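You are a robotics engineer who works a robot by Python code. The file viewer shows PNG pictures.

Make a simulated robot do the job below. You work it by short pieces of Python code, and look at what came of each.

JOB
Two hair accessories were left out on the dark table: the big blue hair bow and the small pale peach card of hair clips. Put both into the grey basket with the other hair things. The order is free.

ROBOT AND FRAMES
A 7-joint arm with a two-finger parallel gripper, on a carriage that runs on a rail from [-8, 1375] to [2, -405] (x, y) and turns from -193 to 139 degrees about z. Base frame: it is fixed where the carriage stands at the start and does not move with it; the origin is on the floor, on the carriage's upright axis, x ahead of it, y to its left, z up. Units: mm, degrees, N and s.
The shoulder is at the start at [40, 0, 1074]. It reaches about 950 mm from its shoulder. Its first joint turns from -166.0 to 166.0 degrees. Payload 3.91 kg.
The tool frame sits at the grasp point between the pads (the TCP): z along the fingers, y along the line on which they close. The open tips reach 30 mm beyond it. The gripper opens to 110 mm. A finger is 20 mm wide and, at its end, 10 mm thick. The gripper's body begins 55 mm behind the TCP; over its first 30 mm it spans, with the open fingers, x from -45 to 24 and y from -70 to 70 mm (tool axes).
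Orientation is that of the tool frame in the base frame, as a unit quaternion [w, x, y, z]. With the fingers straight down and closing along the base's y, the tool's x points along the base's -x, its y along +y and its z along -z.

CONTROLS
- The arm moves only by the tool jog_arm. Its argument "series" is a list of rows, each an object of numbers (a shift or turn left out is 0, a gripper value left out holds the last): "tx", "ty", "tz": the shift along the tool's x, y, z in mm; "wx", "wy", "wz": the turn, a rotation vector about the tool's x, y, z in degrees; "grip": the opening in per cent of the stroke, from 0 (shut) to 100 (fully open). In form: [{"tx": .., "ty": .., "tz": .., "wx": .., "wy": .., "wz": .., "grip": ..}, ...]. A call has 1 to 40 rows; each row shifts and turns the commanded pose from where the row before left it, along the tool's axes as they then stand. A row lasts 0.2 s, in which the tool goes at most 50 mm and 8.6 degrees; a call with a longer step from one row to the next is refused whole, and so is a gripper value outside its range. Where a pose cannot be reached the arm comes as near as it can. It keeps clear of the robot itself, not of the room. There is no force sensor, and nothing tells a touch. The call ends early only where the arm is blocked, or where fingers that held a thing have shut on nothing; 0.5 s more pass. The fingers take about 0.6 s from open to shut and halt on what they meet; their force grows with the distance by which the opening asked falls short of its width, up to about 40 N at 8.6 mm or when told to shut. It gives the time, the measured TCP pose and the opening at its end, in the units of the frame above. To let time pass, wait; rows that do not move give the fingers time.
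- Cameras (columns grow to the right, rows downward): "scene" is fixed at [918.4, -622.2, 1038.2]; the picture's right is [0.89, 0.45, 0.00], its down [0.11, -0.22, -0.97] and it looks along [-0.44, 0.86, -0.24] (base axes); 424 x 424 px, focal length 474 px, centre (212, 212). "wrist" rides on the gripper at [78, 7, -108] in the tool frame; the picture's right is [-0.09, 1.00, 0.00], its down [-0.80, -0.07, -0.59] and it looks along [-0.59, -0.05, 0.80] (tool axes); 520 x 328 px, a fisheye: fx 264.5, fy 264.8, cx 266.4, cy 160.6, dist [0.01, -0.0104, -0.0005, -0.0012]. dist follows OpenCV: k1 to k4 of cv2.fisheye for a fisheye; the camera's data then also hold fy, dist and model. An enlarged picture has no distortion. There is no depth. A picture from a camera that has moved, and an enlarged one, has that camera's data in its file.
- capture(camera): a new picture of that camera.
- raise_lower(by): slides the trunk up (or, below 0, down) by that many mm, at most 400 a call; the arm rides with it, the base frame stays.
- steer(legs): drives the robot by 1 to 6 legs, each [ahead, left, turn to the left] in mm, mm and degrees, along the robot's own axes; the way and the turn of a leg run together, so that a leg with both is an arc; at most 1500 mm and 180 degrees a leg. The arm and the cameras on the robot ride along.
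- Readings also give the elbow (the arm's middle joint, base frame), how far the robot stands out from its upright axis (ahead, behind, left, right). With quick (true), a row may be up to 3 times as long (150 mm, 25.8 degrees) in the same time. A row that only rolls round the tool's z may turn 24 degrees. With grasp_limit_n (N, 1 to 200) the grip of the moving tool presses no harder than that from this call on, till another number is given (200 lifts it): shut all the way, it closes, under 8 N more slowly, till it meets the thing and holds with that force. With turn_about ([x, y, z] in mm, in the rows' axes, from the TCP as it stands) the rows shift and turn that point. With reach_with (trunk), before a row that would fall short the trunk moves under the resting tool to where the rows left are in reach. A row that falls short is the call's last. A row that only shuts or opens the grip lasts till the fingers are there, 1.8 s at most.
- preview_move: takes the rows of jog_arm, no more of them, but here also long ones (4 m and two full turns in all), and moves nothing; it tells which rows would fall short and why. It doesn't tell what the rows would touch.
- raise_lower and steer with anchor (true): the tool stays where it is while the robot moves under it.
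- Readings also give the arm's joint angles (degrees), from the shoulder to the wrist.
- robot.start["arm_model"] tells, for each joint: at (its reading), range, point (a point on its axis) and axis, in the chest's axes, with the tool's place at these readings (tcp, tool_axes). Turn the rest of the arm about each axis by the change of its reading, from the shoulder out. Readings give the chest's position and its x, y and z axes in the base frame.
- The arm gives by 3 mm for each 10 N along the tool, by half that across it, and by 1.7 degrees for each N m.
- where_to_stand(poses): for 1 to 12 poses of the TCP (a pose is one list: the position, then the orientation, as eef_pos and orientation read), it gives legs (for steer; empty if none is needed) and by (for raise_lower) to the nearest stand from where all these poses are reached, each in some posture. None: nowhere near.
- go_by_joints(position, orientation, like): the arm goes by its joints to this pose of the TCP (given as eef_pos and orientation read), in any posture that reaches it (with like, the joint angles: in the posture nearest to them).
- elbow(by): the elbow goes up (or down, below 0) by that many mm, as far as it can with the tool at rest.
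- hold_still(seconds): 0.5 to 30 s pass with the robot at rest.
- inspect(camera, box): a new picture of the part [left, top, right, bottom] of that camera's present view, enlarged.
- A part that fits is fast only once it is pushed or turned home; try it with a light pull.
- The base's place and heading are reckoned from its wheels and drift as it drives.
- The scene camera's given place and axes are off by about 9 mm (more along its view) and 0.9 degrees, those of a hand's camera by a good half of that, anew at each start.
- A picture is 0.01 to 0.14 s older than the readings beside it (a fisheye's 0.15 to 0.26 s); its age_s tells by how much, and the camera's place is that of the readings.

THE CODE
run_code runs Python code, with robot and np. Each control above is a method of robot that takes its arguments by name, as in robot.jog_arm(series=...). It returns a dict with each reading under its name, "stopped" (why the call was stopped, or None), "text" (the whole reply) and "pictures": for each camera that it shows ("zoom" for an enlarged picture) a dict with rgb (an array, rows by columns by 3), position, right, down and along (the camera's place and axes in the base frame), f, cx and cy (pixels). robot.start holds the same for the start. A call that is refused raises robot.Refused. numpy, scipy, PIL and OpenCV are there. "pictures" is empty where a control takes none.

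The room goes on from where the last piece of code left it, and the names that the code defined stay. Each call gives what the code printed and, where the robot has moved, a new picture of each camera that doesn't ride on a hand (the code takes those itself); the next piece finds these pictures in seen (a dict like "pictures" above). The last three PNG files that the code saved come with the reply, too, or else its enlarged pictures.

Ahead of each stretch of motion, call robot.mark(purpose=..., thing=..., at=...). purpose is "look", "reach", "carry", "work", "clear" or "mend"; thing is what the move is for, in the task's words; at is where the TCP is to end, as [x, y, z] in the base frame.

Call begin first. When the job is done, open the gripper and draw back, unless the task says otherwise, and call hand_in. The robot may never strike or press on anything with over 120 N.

Request:
begin()

```text
The code runs in /workdir/runs/start0.
time: 0.0
eef_pos: [414.2, 341.0, 1049.4]
orientation: [0.0, 0.0, 1.0, 0.001]
finger_gap: 109.8
joint angles: [-34.8, 22.7, 9.7, 99.1, -4.3, 58.5, 45.9]
elbow: [185.4, 109.6, 1411.1]
trunk travel left (down, up): [-519.0, 71.0]
robot x, y, heading: [0.5, 0.2, -0.1]
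stands out: [471.0, 209.0, 1586.0, 616.0]
chest position: [0.2, 1.0, 1074.2]
chest axes: [[1.0, 0.0, 0.0], [0.0, 1.0, 0.0], [0.0, 0.0, 1.0]]
at 0 s; pictures: scene
```

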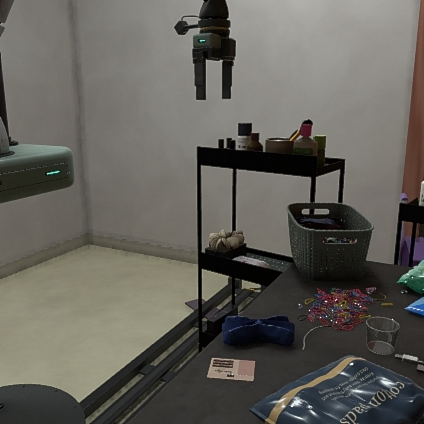

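```python
from PIL import Image
print({k:v for k,v in robot.start.items() if k not in('pictures',)})
def save(p,name,s=1):
    im=Image.fromarray(np.array(p['rgb']).astype('uint8'))
    if s!=1: im=im.resize((int(im.width*s),int(im.height*s)),Image.LANCZOS)
    im.save(name)
def meta(p): return {k:v for k,v in p.items() if k!='rgb'}
S0=robot.capture(camera='scene')['pictures']['scene']; print(meta(S0))
W0=robot.capture(camera='wrist')['pictures']['wrist']; print(meta(W0))
save(S0,'s0.png',2); save(W0,'w0.png',2)
Z0=robot.inspect(camera='scene',box=[190,280,320,410])['pictures']['zoom']; print(meta(Z0),Z0['rgb'].shape); save(Z0,'z0.png')
```

```text
{'stopped': None, 'text': 'time: 0.0\neef_pos: [414.2, 341.0, 1049.4]\norientation: [0.0, 0.0, 1.0, 0.001]\nfinger_gap: 109.8\njoint angles: [-34.8, 22.7, 9.7, 99.1, -4.3, 58.5, 45.9]\nelbow: [185.4, 109.6, 1411.1]\ntrunk travel left (down, up): [-519.0, 71.0]\nrobot x, y, heading: [0.5, 0.2, -0.1]\nstands out: [471.0, 209.0, 1586.0, 616.0]\nchest position: [0.2, 1.0, 1074.2]\nchest axes: [[1.0, 0.0, 0.0], [0.0, 1.0, 0.0], [0.0, 0.0, 1.0]]', 'time': 0.0, 'eef_pos': [414.2, 341.0, 1049.4], 'orientation': [0.0, 0.0, 1.0, 0.001], 'finger_gap': 109.8, 'joint angles': [-34.8, 22.7, 9.7, 99.1, -4.3, 58.5, 45.9], 'elbow': [185.4, 109.6, 1411.1], 'trunk travel left (down, up)': [-519.0, 71.0], 'robot x, y, heading': [0.5, 0.2, -0.1], 'stands out': [471.0, 209.0, 1586.0, 616.0], 'chest position': [0.2, 1.0, 1074.2], 'chest axes': [[1.0, 0.0, 0.0], [0.0, 1.0, 0.0], [0.0, 0.0, 1.0]], 'arm_model': {'at': [-34.8, 22.65, 9.67, 99.12, -4.25, 58.52, 45.91], 'range': [[-164.0, 164.0], [-84.0, 118.0], [-147.0, 147.0], [2.0, 147.0], [-164.0, 164.0], [-115.0, 115.0], [-172.0, 172.0]], 'point': [[40.0, 0.0, -160.0], [40.0, 0.0, 0.0], [76.1, 25.1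, 105.2], [184.8, 108.4, 336.3], [268.8, 191.2, 308.5], [413.9, 341.5, 180.9], [413.9, 341.6, 110.9]], 'axis': [[0.0, 0.0, -1.0], [-0.5707, 0.8212, 0.0], [0.3163, 0.2198, 0.9229], [-0.6899, 0.721, 0.0647], [0.5928, 0.6139, -0.5212], [-0.7188, 0.6952, 0.0014], [-0.0003, 0.0017, -1.0]], 'slides': [False, False, False, False, False, False, False], 'tcp': [413.9, 341.9, -24.1], 'tool_axes': [[-1.0, -0.0007, 0.0003], [-0.0007, 1.0, 0.0017], [-0.0003, 0.0017, -1.0]]}}
{'position': array([ 918.4, -622.2, 1038.2]), 'right': array([0.8908, 0.4544, 0.    ]), 'down': array([ 0.1112, -0.218 , -0.9696]), 'along': array([-0.4406,  0.8637, -0.2448]), 'f': 474.0, 'cx': 212.0, 'cy': 212.0, 'age_s': 0.04}
{'position': array([ 337.1,  347.3, 1157.4]), 'right': array([0.0856, 0.9963, 0.0015]), 'down': array([ 0.802 , -0.0698,  0.5933]), 'along': array([ 0.5912, -0.0496, -0.805 ]), 'f': 264.5, 'cx': 266.4, 'cy': 160.6, 'fy': 264.8, 'dist': array([ 0.01  , -0.0104, -0.0005, -0.0012]), 'model': 'fisheye', 'age_s': 0.176}
{'position': array([ 918.4, -622.2, 1038.2]), 'right': array([0.8908, 0.4544, 0.    ]), 'down': array([ 0.1112, -0.218 , -0.9696]), 'along': array([-0.4406,  0.8637, -0.2448]), 'f': 1545.9, 'cx': 71.8, 'cy': -221.8, 'age_s': 0.04} (424, 424, 3)
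at 0 s; pictures: s0.png, w0.png, z0.png
```

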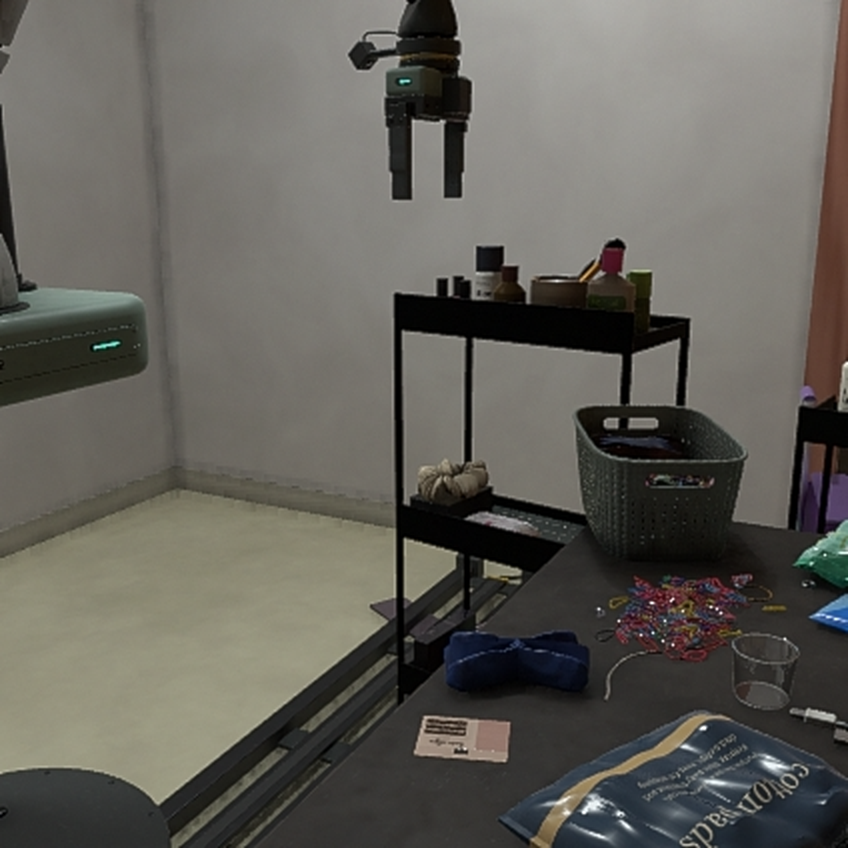

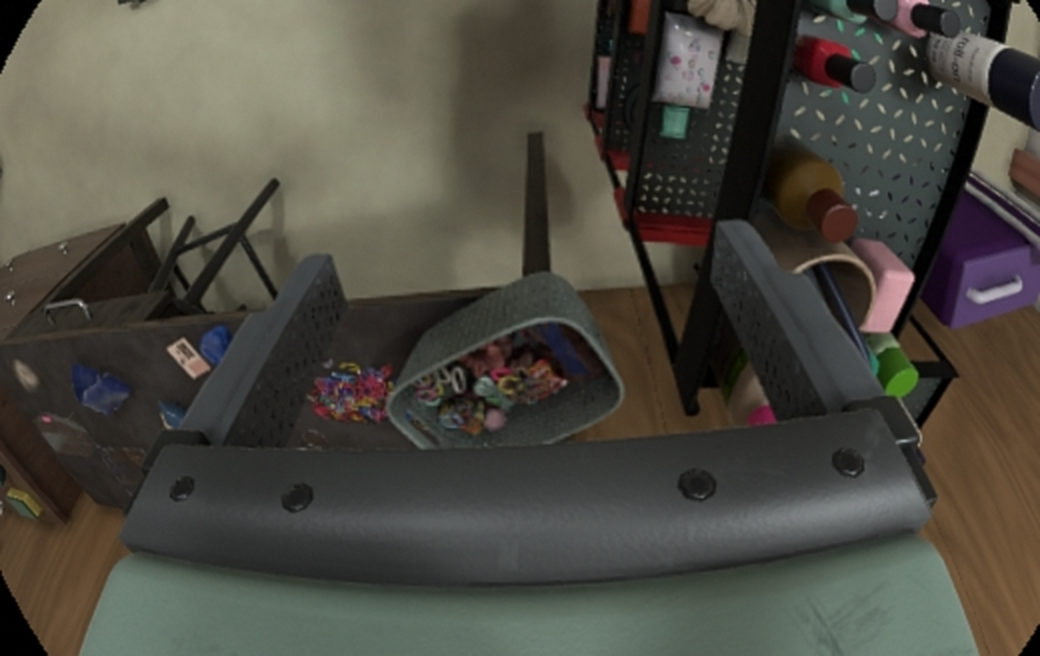

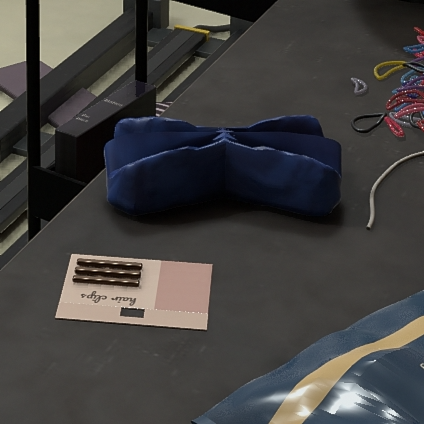

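```python
Zc=robot.inspect(camera='scene',box=[196,333,266,403])['pictures']['zoom']; print(meta(Zc)); save(Zc,'zc.png',2)
Zw=robot.inspect(camera='wrist',box=[60,145,140,215])['pictures']['zoom']; print(meta(Zw),Zw['rgb'].shape); save(Zw,'zw.png',2)
Zb=robot.inspect(camera='scene',box=[275,185,385,295])['pictures']['zoom']; print(meta(Zb)); save(Zb,'zb.png',2)
```

```text
{'position': array([ 918.4, -622.2, 1038.2]), 'right': array([0.8908, 0.4544, 0.    ]), 'down': array([ 0.1112, -0.218 , -0.9696]), 'along': array([-0.4406,  0.8637, -0.2448]), 'f': 2871.0, 'cx': 96.9, 'cy': -732.9, 'age_s': 0.04}
{'position': array([ 337.1,  347.3, 1157.4]), 'right': array([0.0856, 0.9963, 0.0015]), 'down': array([ 0.802 , -0.0698,  0.5933]), 'along': array([ 0.5912, -0.0496, -0.805 ]), 'f': 1062.5, 'cx': 1069.6, 'cy': 158.7, 'age_s': 0.176} (520, 520, 3)
{'position': array([ 918.4, -622.2, 1038.2]), 'right': array([0.8908, 0.4544, 0.    ]), 'down': array([ 0.1112, -0.218 , -0.9696]), 'along': array([-0.4406,  0.8637, -0.2448]), 'f': 1827.0, 'cx': -242.8, 'cy': 104.1, 'age_s': 0.04}
at 0 s; pictures: zc.png, zw.png, zb.png
```

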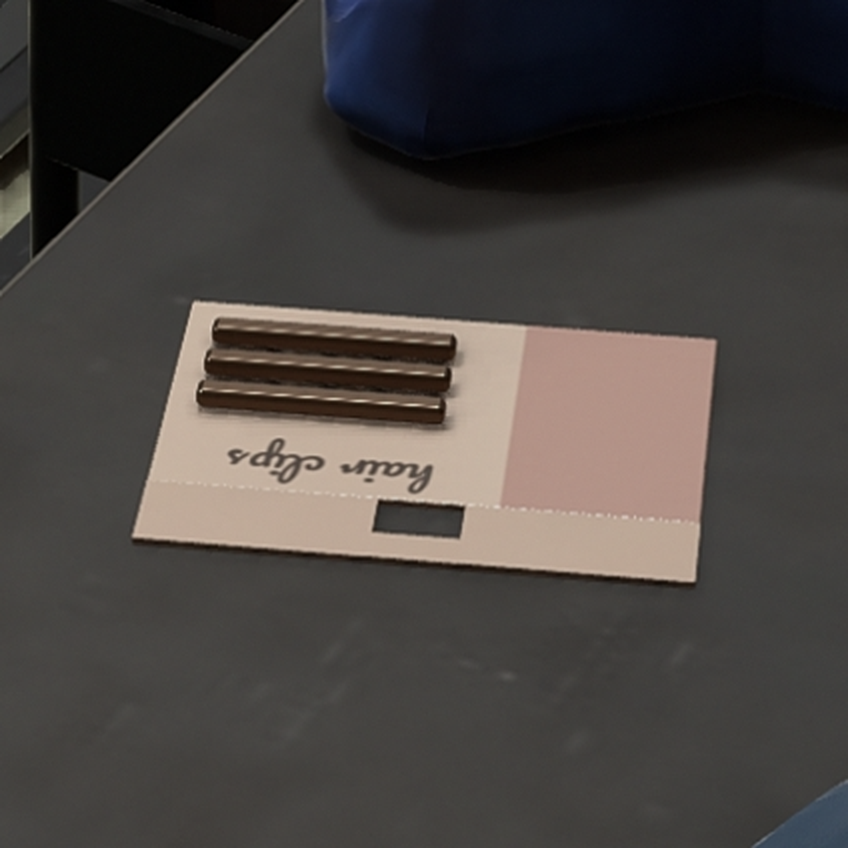

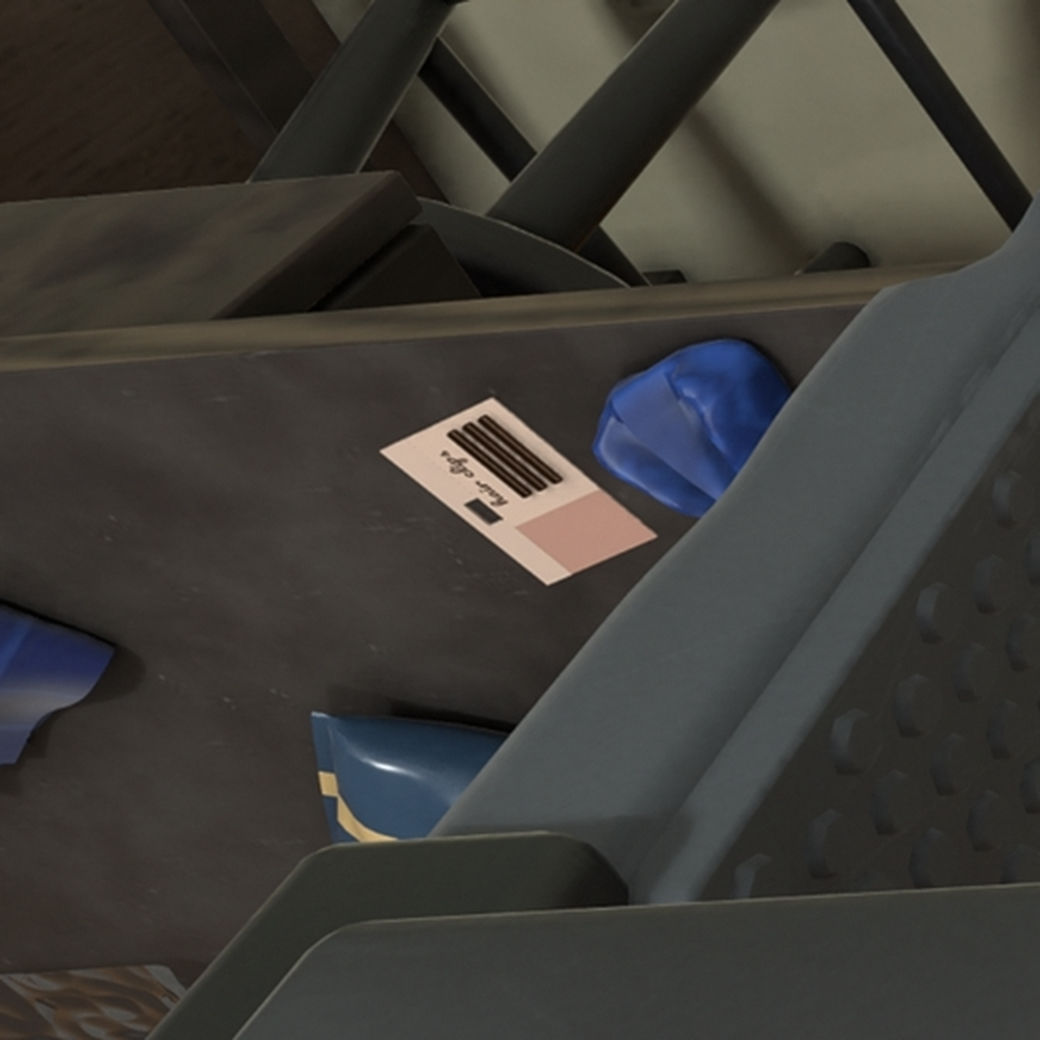

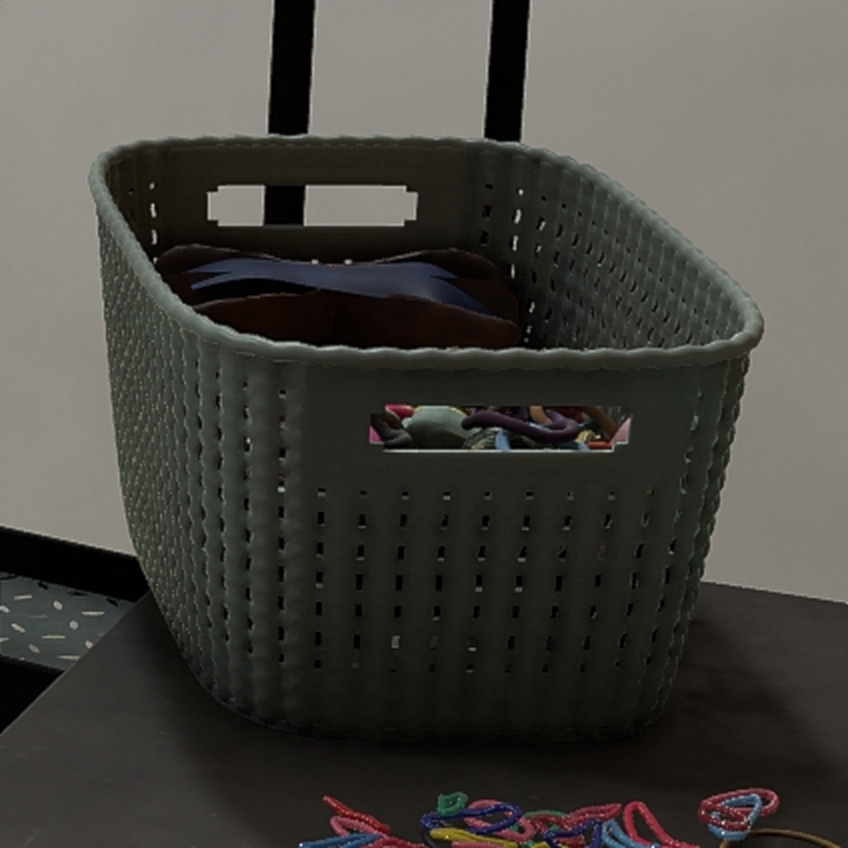

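```python
import cv2
from scipy.spatial.transform import Rotation as R
def ray(p,u,v):
    if p.get('model')=='fisheye':
        K=np.array([[p['f'],0,p['cx']],[0,p['fy'],p['cy']],[0,0,1.]])
        x,y=cv2.fisheye.undistortPoints(np.array([[[u,v]]],float),K,np.array(p['dist'],float))[0,0]
    else:
        x=(u-p['cx'])/p['f']; y=(v-p['cy'])/p.get('fy',p['f'])
    d=x*np.array(p['right'])+y*np.array(p['down'])+np.array(p['along'])
    return np.array(p['position'],float),d/np.linalg.norm(d)
def tri(*rs):
    A=np.zeros((3,3));b=np.zeros(3)
    for o,d in rs:
        M=np.eye(3)-np.outer(d,d);A+=M;b+=M@o
    x=np.linalg.solve(A,b)
    return x,[float(np.linalg.norm(np.cross(x-o,d))) for o,d in rs]
def onz(r,z):
    o,d=r; return o+d*(z-o[2])/d[2]
def proj(p,X):
    d=np.array(X,float)-p['position']; c=np.array([d@p['right'],d@p['down'],d@p['along']])
    if p.get('model')=='fisheye':
        K=np.array([[p['f'],0,p['cx']],[0,p['fy'],p['cy']],[0,0,1.]])
        return cv2.fisheye.projectPoints(c.reshape(1,1,3),np.zeros(3),np.zeros(3),K,np.array(p['dist'],float))[0][0,0]
    return np.array([p['cx']+p['f']*c[0]/c[2],p['cy']+p['f']*c[1]/c[2]])
np.set_printoptions(precision=1,suppress=True)
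cs=[(194,301),(717,339),(696,581),(133,539)]
cw=[(493,398),(657,536),(550,585),(380,451)]
C=[]
for a,b in zip(cs,cw):
    x,e=tri(ray(Zc,a[0]/2,a[1]/2),ray(Zw,b[0]/2,b[1]/2)); print(x,e); C.append(x)
C=np.array(C); print([np.linalg.norm(C[i]-C[(i+1)%4]) for i in range(4)])
Zwb=robot.inspect(camera='wrist',box=[185,120,325,240])['pictures']['zoom']; print(meta(Zwb),Zwb['rgb'].shape); save(Zwb,'zwb.png',2)
Zbow=robot.inspect(camera='scene',box=[215,295,302,360])['pictures']['zoom']; print(meta(Zbow)); save(Zbow,'zbow.png',2)
```

```text
[ 663.6 -130.6  701.5] [3.6703946392648175, 3.670394639264954]
[ 716.8 -112.1  701.2] [3.6078726765603806, 3.6078726765604765]
[ 731.9 -153.1  701.2] [2.8850480779555485, 2.885048077955807]
[ 678.4 -172.3  701.5] [3.2332630666237994, 3.2332630666237914]
[np.float64(56.38855615258835), np.float64(43.687214859570474), np.float64(56.79548405626758), np.float64(44.26687365695129)]
{'position': array([ 337.1,  347.3, 1157.4]), 'right': array([0.1, 1. , 0. ]), 'down': array([ 0.8, -0.1,  0.6]), 'along': array([ 0.6, -0. , -0.8]), 'f': 929.0, 'cx': 304.1, 'cy': 185.6, 'age_s': 0.176} (520, 520, 3)
{'position': array([ 918.4, -622.2, 1038.2]), 'right': array([0.9, 0.5, 0. ]), 'down': array([ 0.1, -0.2, -1. ]), 'along': array([-0.4,  0.9, -0.2]), 'f': 2310.0, 'cx': -14.6, 'cy': -350.9, 'age_s': 0.04}
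at 0 s; pictures: zwb.png, zbow.png
```

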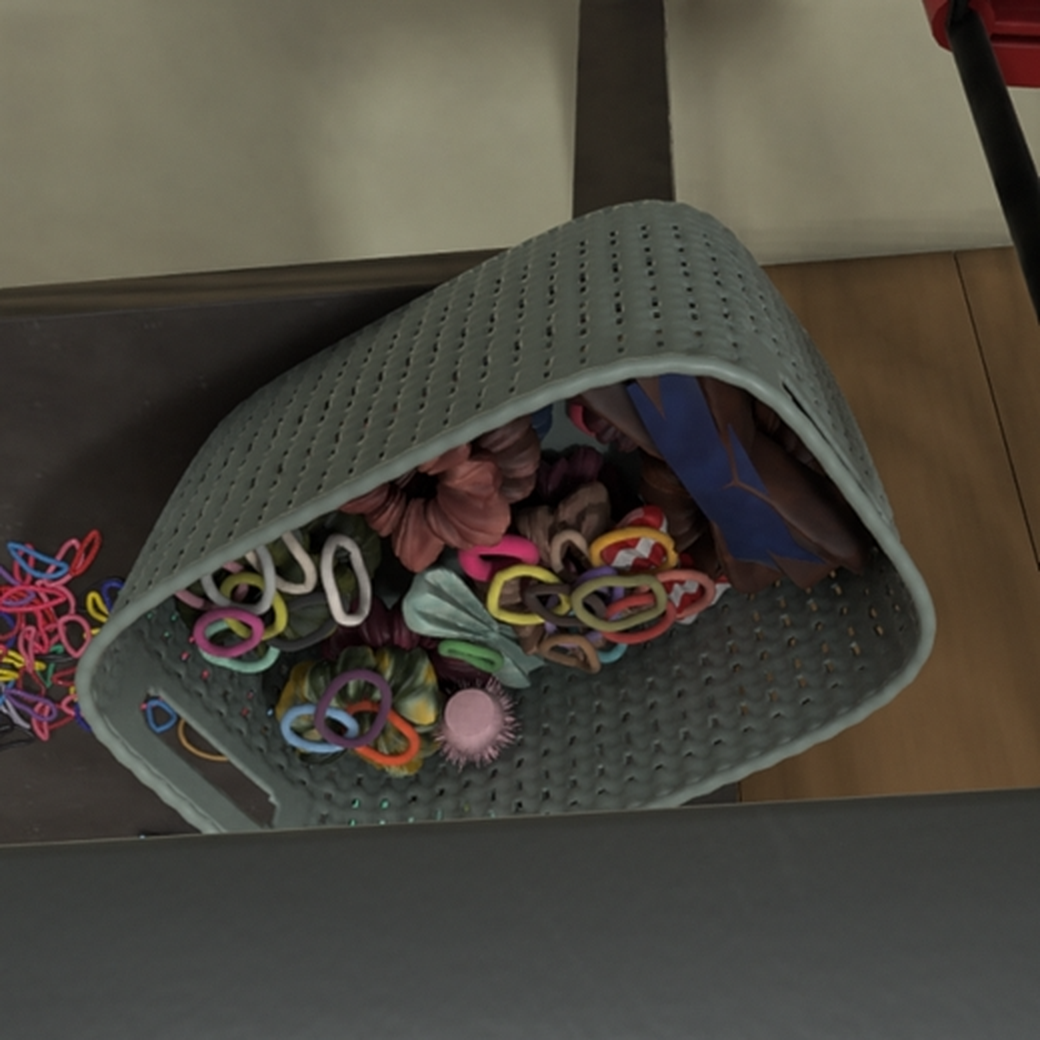

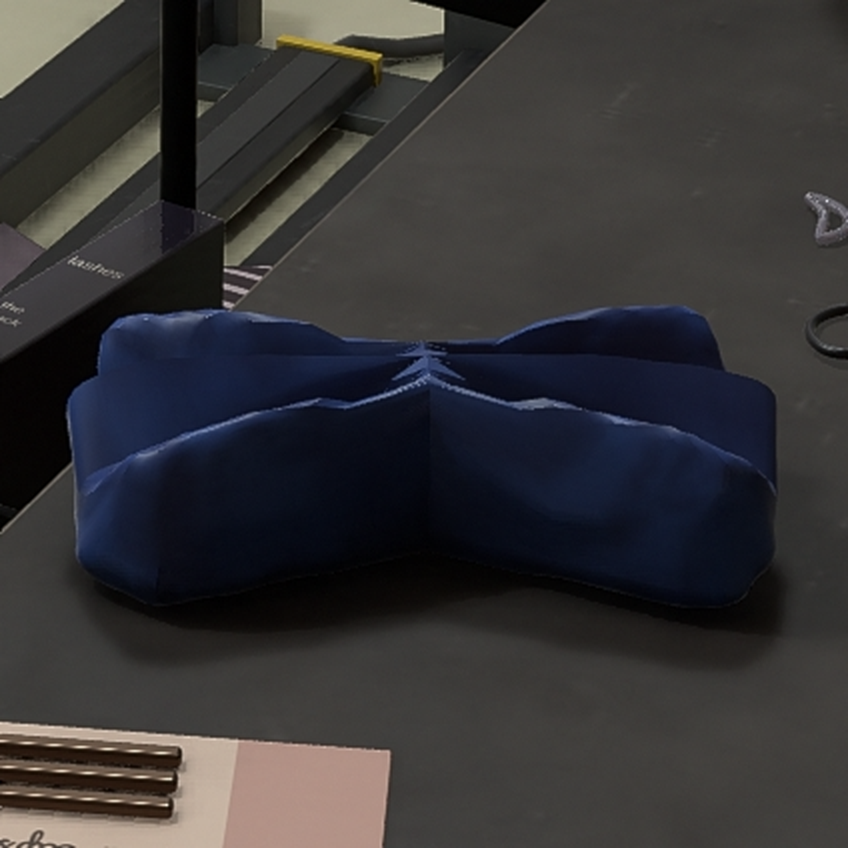

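```python
zt=700.5
for n,uv in dict(bl=(158,604),br=(720,606),bc=(428,553),l=(78,565),r=(775,562),e1=(0,533),e2=(545,0)).items():
    print(n,onz(ray(Zbow,uv[0]/2,uv[1]/2),zt))
for h in (20,25,30):
  print(h,[onz(ray(Zbow,uv[0]/2,uv[1]/2),zt+h) for uv in [(428,382),(424,342),(125,315),(690,308)]])
for uv in [(0,372),(860,306)]: print('edge w',onz(ray(Zw,uv[0]/2,uv[1]/2),zt))
def ortho(p,z,x0,x1,y0,y1,s=2):
    xs=np.arange(x0,x1,1/s); ys=np.arange(y0,y1,1/s)
    Y,X=np.meshgrid(ys,xs) # rows: x, cols: y
    D=np.stack([X,Y,np.full_like(X,z)],-1)-p['position']
    c=np.stack([D@p['right'],D@p['down'],D@p['along']],-1)
    if p.get('model')=='fisheye':
        K=np.array([[p['f'],0,p['cx']],[0,p['fy'],p['cy']],[0,0,1.]])
        uv=cv2.fisheye.projectPoints(c.reshape(-1,1,3),np.zeros(3),np.zeros(3),K,np.array(p['dist'],float))[0].reshape(c.shape[:2]+(2,))
    else:
        uv=np.stack([p['cx']+p['f']*c[...,0]/c[...,2],p['cy']+p['f']*c[...,1]/c[...,2]],-1)
    im=cv2.remap(np.array(p['rgb']).astype('uint8'),uv[...,0].astype('f4'),uv[...,1].astype('f4'),cv2.INTER_CUBIC)
    return im
def grid(im,x0,x1,y0,y1,s,st=50):
    im=im.copy()
    for x in range(int(np.ceil(x0/st)*st),int(x1),st):
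        cv2.line(im,(0,int((x-x0)*s)),(im.shape[1],int((x-x0)*s)),(0,160,0),1); cv2.putText(im,str(x),(2,int((x-x0)*s)-2),0,0.4,(255,255,0),1)
    for y in range(int(np.ceil(y0/st)*st),int(y1),st):
        cv2.line(im,(int((y-y0)*s),0),(int((y-y0)*s),im.shape[0]),(0,160,0),1); cv2.putText(im,str(y),(int((y-y0)*s)+2,12),0,0.4,(255,255,0),1)
    return im
a=(550,950,-350,450,1.3)
Image.fromarray(np.vstack([grid(ortho(S0,zt,*a),*a),grid(ortho(W0,zt,*a),*a)])).save('o1.png')
rimw=[(85,690),(110,630),(200,563),(400,470),(600,375),(690,358),(760,385),(850,490),(915,585),(925,640),(890,695),(750,765),(200,820),(120,750)]
rims=[(97,180),(120,148),(200,142),(350,138),(500,145),(580,170),(680,240),(757,320),(730,350),(600,357),(450,358),(290,352),(210,330),(150,275)]
im=np.zeros((1000,1000,3),'uint8')
for k,z in enumerate((790,800,810,820)):
    ox,oy=(k%2)*500,(k//2)*500
    for P,pts,col in((Zwb,rimw,(255,0,0)),(Zb,rims,(0,255,0))):
        for u,v in pts:
            X=onz(ray(P,u/2,v/2),z); cv2.circle(im,(int(ox+(X[1]-100)*1.3),int(oy+(X[0]-520)*1.3)),3,col,-1)
    cv2.putText(im,str(z),(ox+10,oy+20),0,.6,(255,255,255))
Image.fromarray(im).save('o2.png')
```

```text
bl [675.6 -88.2 700.5]
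br [746.3 -52.7 700.5]
bc [704.2 -57.7 700.5]
l [660.9 -83.6 700.5]
r [749.5 -37.4 700.5]
e1 [646.8 -80.5 700.5]
e2 [648.8 141.8 700.5]
20 [array([698.8, -45.3, 720.5]), array([693.7, -33.9, 720.5]), array([650.5, -46.1, 720.5]), array([725.3,  -5.3, 720.5])]
25 [array([702.3, -54.4, 725.5]), array([697.2, -43.1, 725.5]), array([654.7, -55.2, 725.5]), array([728.3, -15.1, 725.5])]
30 [array([705.8, -63.5, 730.5]), array([700.8, -52.4, 730.5]), array([658.9, -64.2, 730.5]), array([731.4, -24.8, 730.5])]
edge w [ 640.6 -261.5  700.5]
edge w [639.4 -19.2 700.5]
at 0 s; pictures: o1.png, o2.png
```

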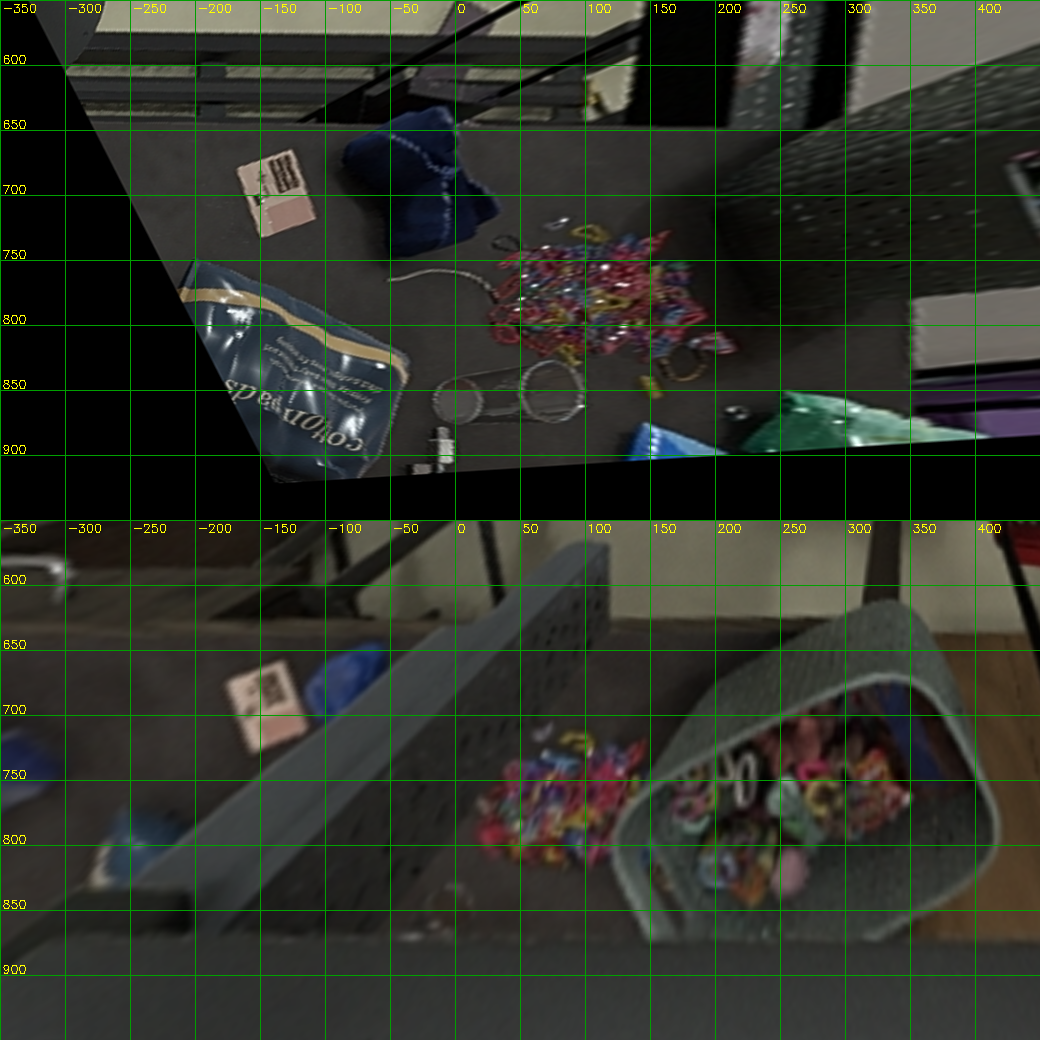

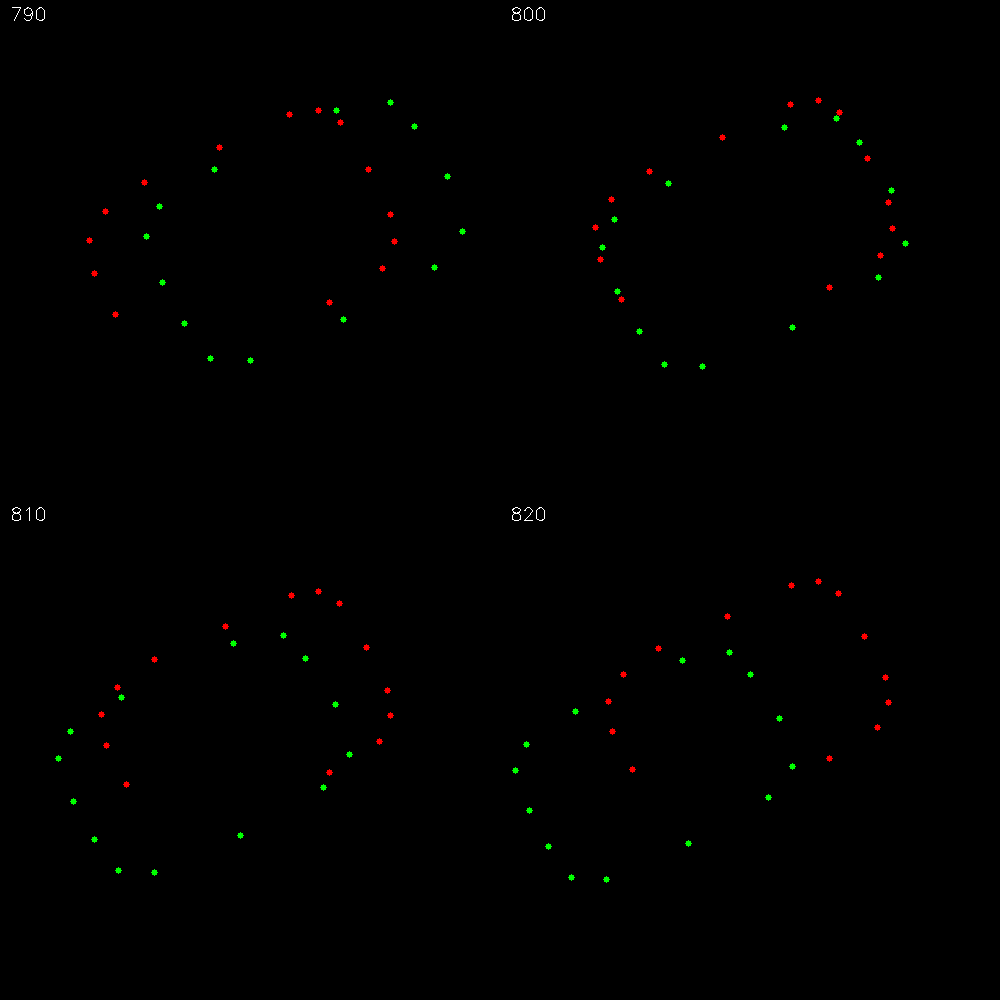

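```python
Zf=robot.inspect(camera='scene',box=[170,20,260,110])['pictures']['zoom']; save(Zf,'zf.png',2)
st={'r':robot.start}
def Rq(q): return R.from_quat([q[1],q[2],q[3],q[0]])
def qR(r): x,y,z,w=r.as_quat(); return [w,x,y,z]
Rdown=R.from_matrix(np.array([[-1,0,0],[0,1,0],[0,0,-1.]]))
def ori(yaw,tilt=0): # tilt>0: fingers lean outward
    return R.from_euler('z',yaw,degrees=True)*R.from_euler('y',-tilt,degrees=True)*Rdown
for sgn in(-1,1):
    print(proj(Zf,np.array([414.2,341+sgn*60,1019.4]))*2)
poses=[[700,-52,735]+qR(ori(27)),[692,-144,730]+qR(ori(19.5)),[712,262,880]+qR(ori(27)),[712,262,810]+qR(ori(27))]
print(robot.where_to_stand(poses=poses)['text'])
Zg=robot.inspect(camera='wrist',box=[120,110,200,190])['pictures']['zoom']; save(Zg,'zg.png',2)
```

```text
[224.  767.8]
[459.3 759.8]
legs: [[-0.5, 80.7, 0.0]]
by: -100.0
at 0 s; pictures: scene, zf.png, zg.png
```

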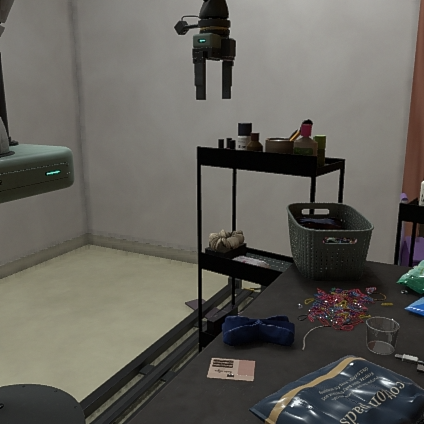

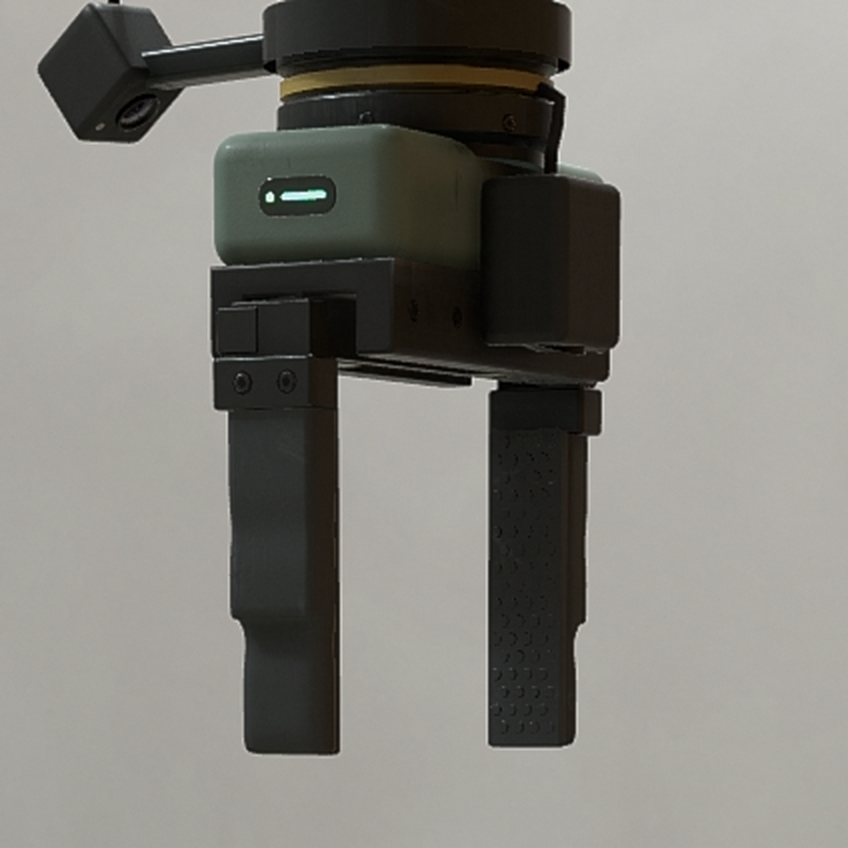

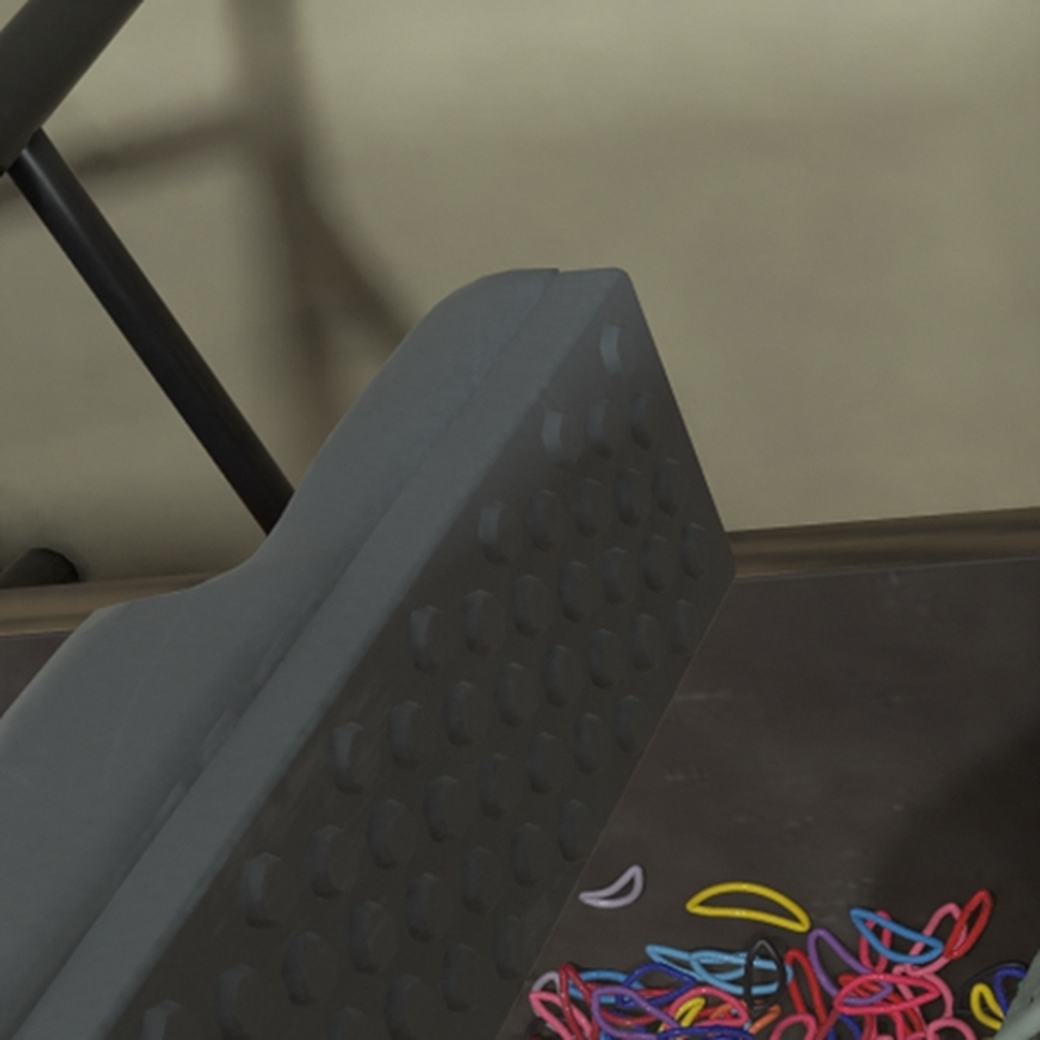

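```python
from scipy.spatial.transform import Slerp
from scipy.interpolate import PchipInterpolator, CubicSpline
def cur(): r=st['r']; return np.array(r['eef_pos'],float),Rq(r['orientation'])
def rows_of(poses,p0=None,r0=None,grips=None):
    if p0 is None: p0,r0=cur()
    out=[]
    for i,(p,r) in enumerate(poses):
        t=r0.inv().apply(np.array(p,float)-p0); w=(r0.inv()*r).as_rotvec(degrees=True)
        row=dict(tx=t[0],ty=t[1],tz=t[2],wx=w[0],wy=w[1],wz=w[2]); row={k:float(v) for k,v in row.items()}
        if grips is not None and grips[i] is not None: row['grip']=float(grips[i])
        out.append(row); p0,r0=np.array(p,float),r
    return out
def bez(ctrl,r1,step=40,p0=None,r0=None,ease=True):
    if p0 is None: p0,r0=cur()
    P=np.array([p0]+[np.array(c,float) for c in ctrl]); from math import comb
    n=len(P)-1; t=np.linspace(0,1,400)[:,None]
    B=sum(comb(n,i)*t**i*(1-t)**(n-i)*P[i] for i in range(n+1))
    s=np.r_[0,np.cumsum(np.linalg.norm(np.diff(B,axis=0),axis=1))]; L=s[-1]
    ang=np.degrees((r0.inv()*r1).magnitude())
    N=max(1,int(np.ceil(max(L/step,ang/7))))
    w=np.ones(N)
    if ease and N>=3: w=np.r_[0.4,0.8,np.ones(N-2),0.7,0.3]
    u=np.cumsum(w)/w.sum()
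    sl=Slerp([0,1],R.concatenate([r0,r1]))
    return [(np.array([np.interp(x*L,s,B[:,k]) for k in range(3)]),sl(min(x,1))) for x in u]
def go(poses,grip=None,at_row=0,**kw):
    g=[None]*len(poses)
    if grip is not None: g[at_row]=grip
    r=robot.jog_arm(series=rows_of(poses,grips=g),**kw); st['r']=r; print(r['text']); return r
test=[([680,-60,850],ori(27)),([700,-52,735],ori(27)),([700,-52,880],ori(27)),([705,262,880],ori(27)),([705,262,810],ori(27)),([705,262,880],ori(27)),([692,-144,800],ori(19.5)),([692,-144,728],ori(19.5))]
print(robot.preview_move(series=rows_of(test))['text'])
Zg2=robot.inspect(camera='wrist',box=[330,95,410,175])['pictures']['zoom']; save(Zg2,'zg2.png',2)
p,r=cur()
for sy,Z in((-1,Zg),(1,Zg2)):
    for sx in(1,-1): print(proj(Z,p+r.apply([10*sx,54.9*sy,30]))*2)
```

```text
every row is in reach
[747.5 211.5]
[849.  515.6]
[333.2 235.4]
[287.7 560.2]
at 0 s; pictures: scene, zg2.png
```

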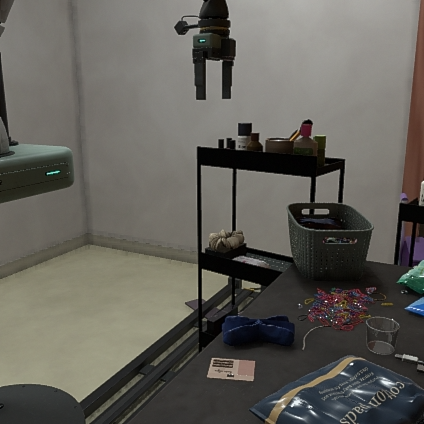

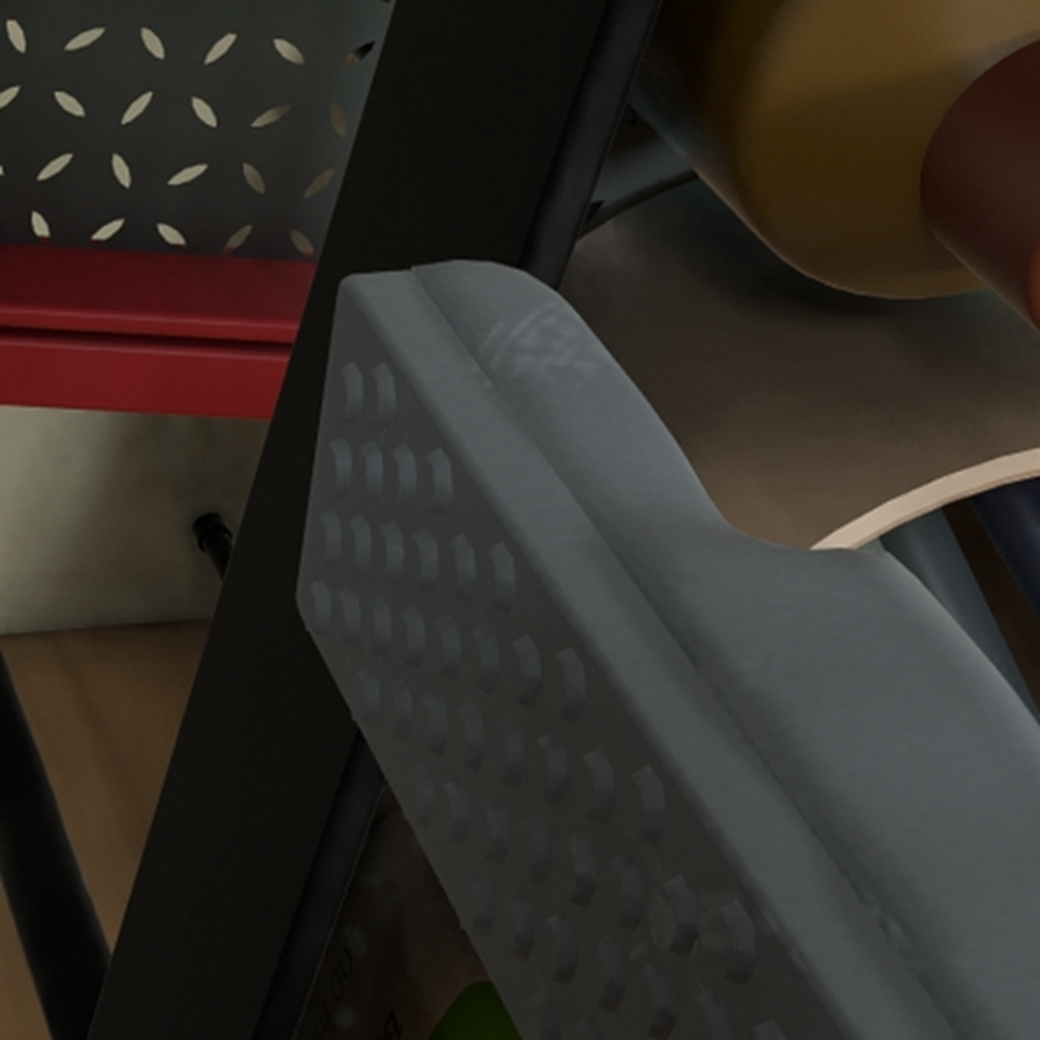

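```python
robot.mark(purpose='reach',thing='big blue hair bow',at=[697,-57,736])
r=go(bez([[620,60,1020],[696,-57,920],[696,-57,810]],ori(27),step=45),grip=58,at_row=3)
P1=cur()
W1=robot.capture(camera='wrist')['pictures']['wrist']; save(W1,'w1.png',2)
Z1s=robot.inspect(camera='scene',box=[195,240,335,380])['pictures']['zoom']; save(Z1s,'z1s.png',2)
```

```text
time: 3.7
eef_pos: [696.8, -55.7, 811.5]
orientation: [0.001, -0.233, 0.972, -0.001]
finger_gap: 63.5
joint angles: [8.4, 63.1, 6.7, 66.4, -7.8, 50.8, -27.4]
elbow: [391.9, -47.5, 1212.2]
joints allow a turn about the tool's z of: [230.0, -170.0]
trunk travel left (down, up): [-519.0, 71.0]
robot x, y, heading: [0.5, 0.2, -0.1]
stands out: [744.0, 209.0, 1586.0, 616.0]
chest position: [0.1, 1.1, 1074.2]
chest axes: [[1.0, 0.0, 0.0], [0.0, 1.0, -0.0001], [0.0, 0.0001, 1.0]]
at 4 s; pictures: scene, w1.png, z1s.png
```

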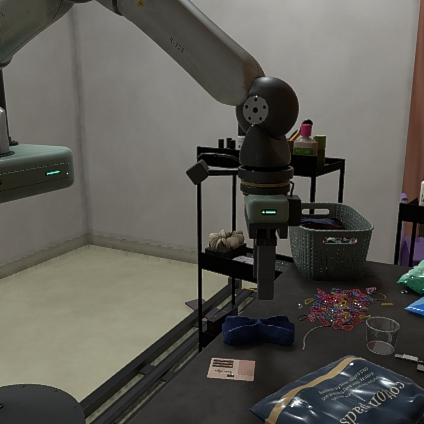

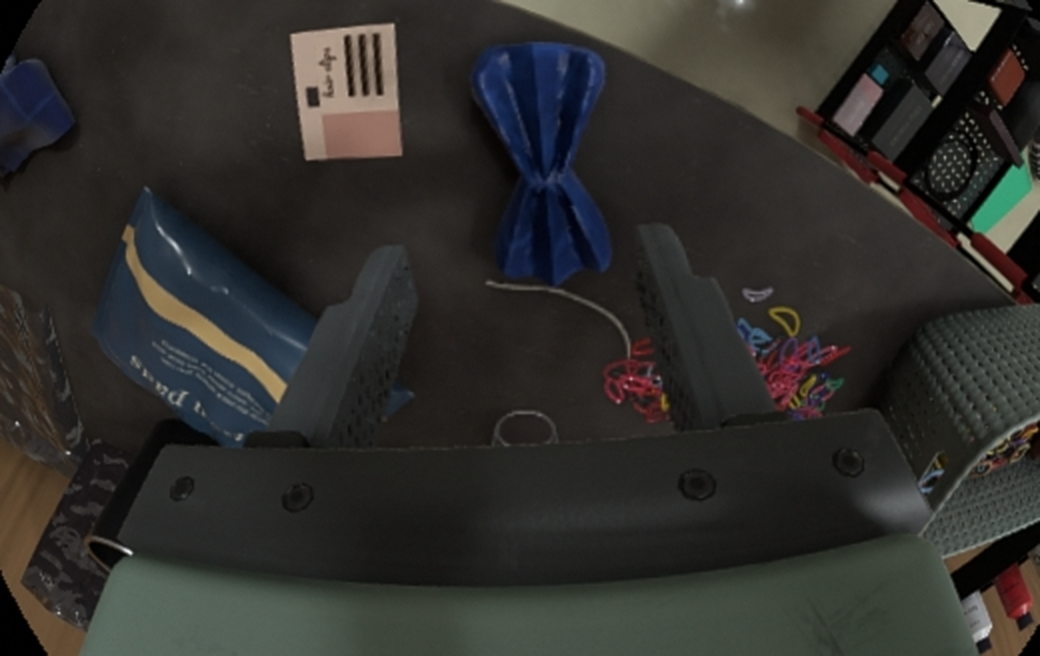

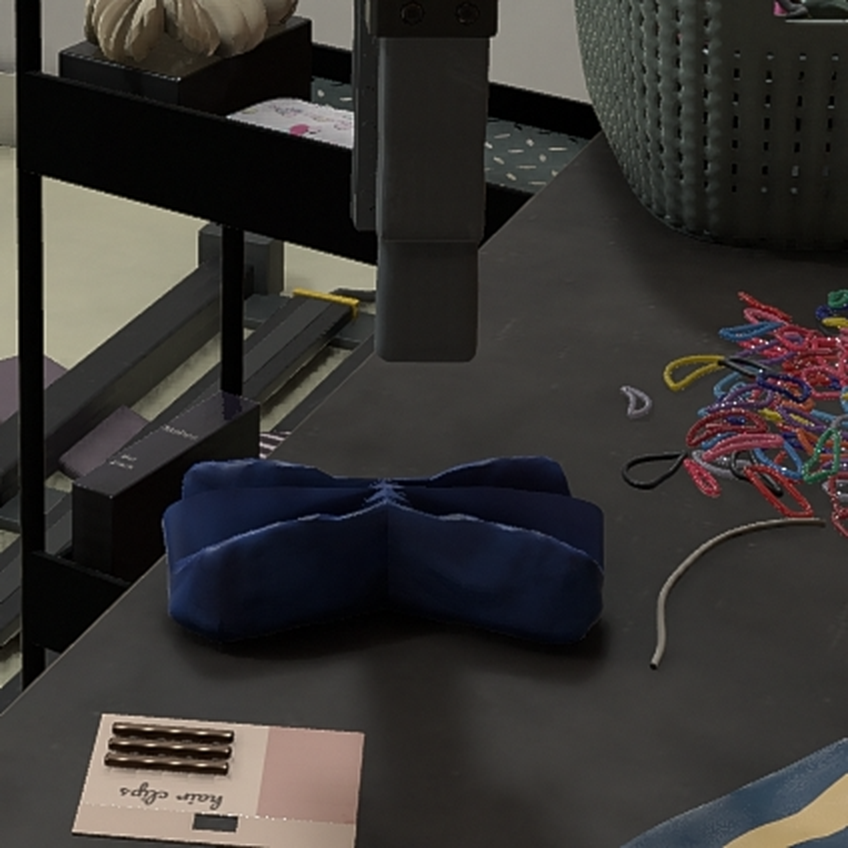

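```python
Z1c=robot.inspect(camera='wrist',box=[132,4,216,88])['pictures']['zoom']; save(Z1c,'z1c.png',2)
Z1b=robot.inspect(camera='wrist',box=[195,10,345,160])['pictures']['zoom']; save(Z1b,'z1b.png',2)
Z1f=robot.inspect(camera='scene',box=[226,225,306,305])['pictures']['zoom']; save(Z1f,'z1f.png',2)
print(meta(Z1c),meta(Z1b))
```

```text
{'position': array([624.8, -85. , 919.5]), 'right': array([-0.4,  0.9, -0. ]), 'down': array([0.7, 0.3, 0.6]), 'along': array([ 0.6,  0.2, -0.8]), 'f': 1122.3, 'cx': 731.2, 'cy': 838.8, 'age_s': 0.194} {'position': array([624.8, -85. , 919.5]), 'right': array([-0.4,  0.9, -0. ]), 'down': array([0.7, 0.3, 0.6]), 'along': array([ 0.6,  0.2, -0.8]), 'f': 790.7, 'cx': 246.6, 'cy': 521.8, 'age_s': 0.194}
at 4 s; pictures: z1c.png, z1b.png, z1f.png
```

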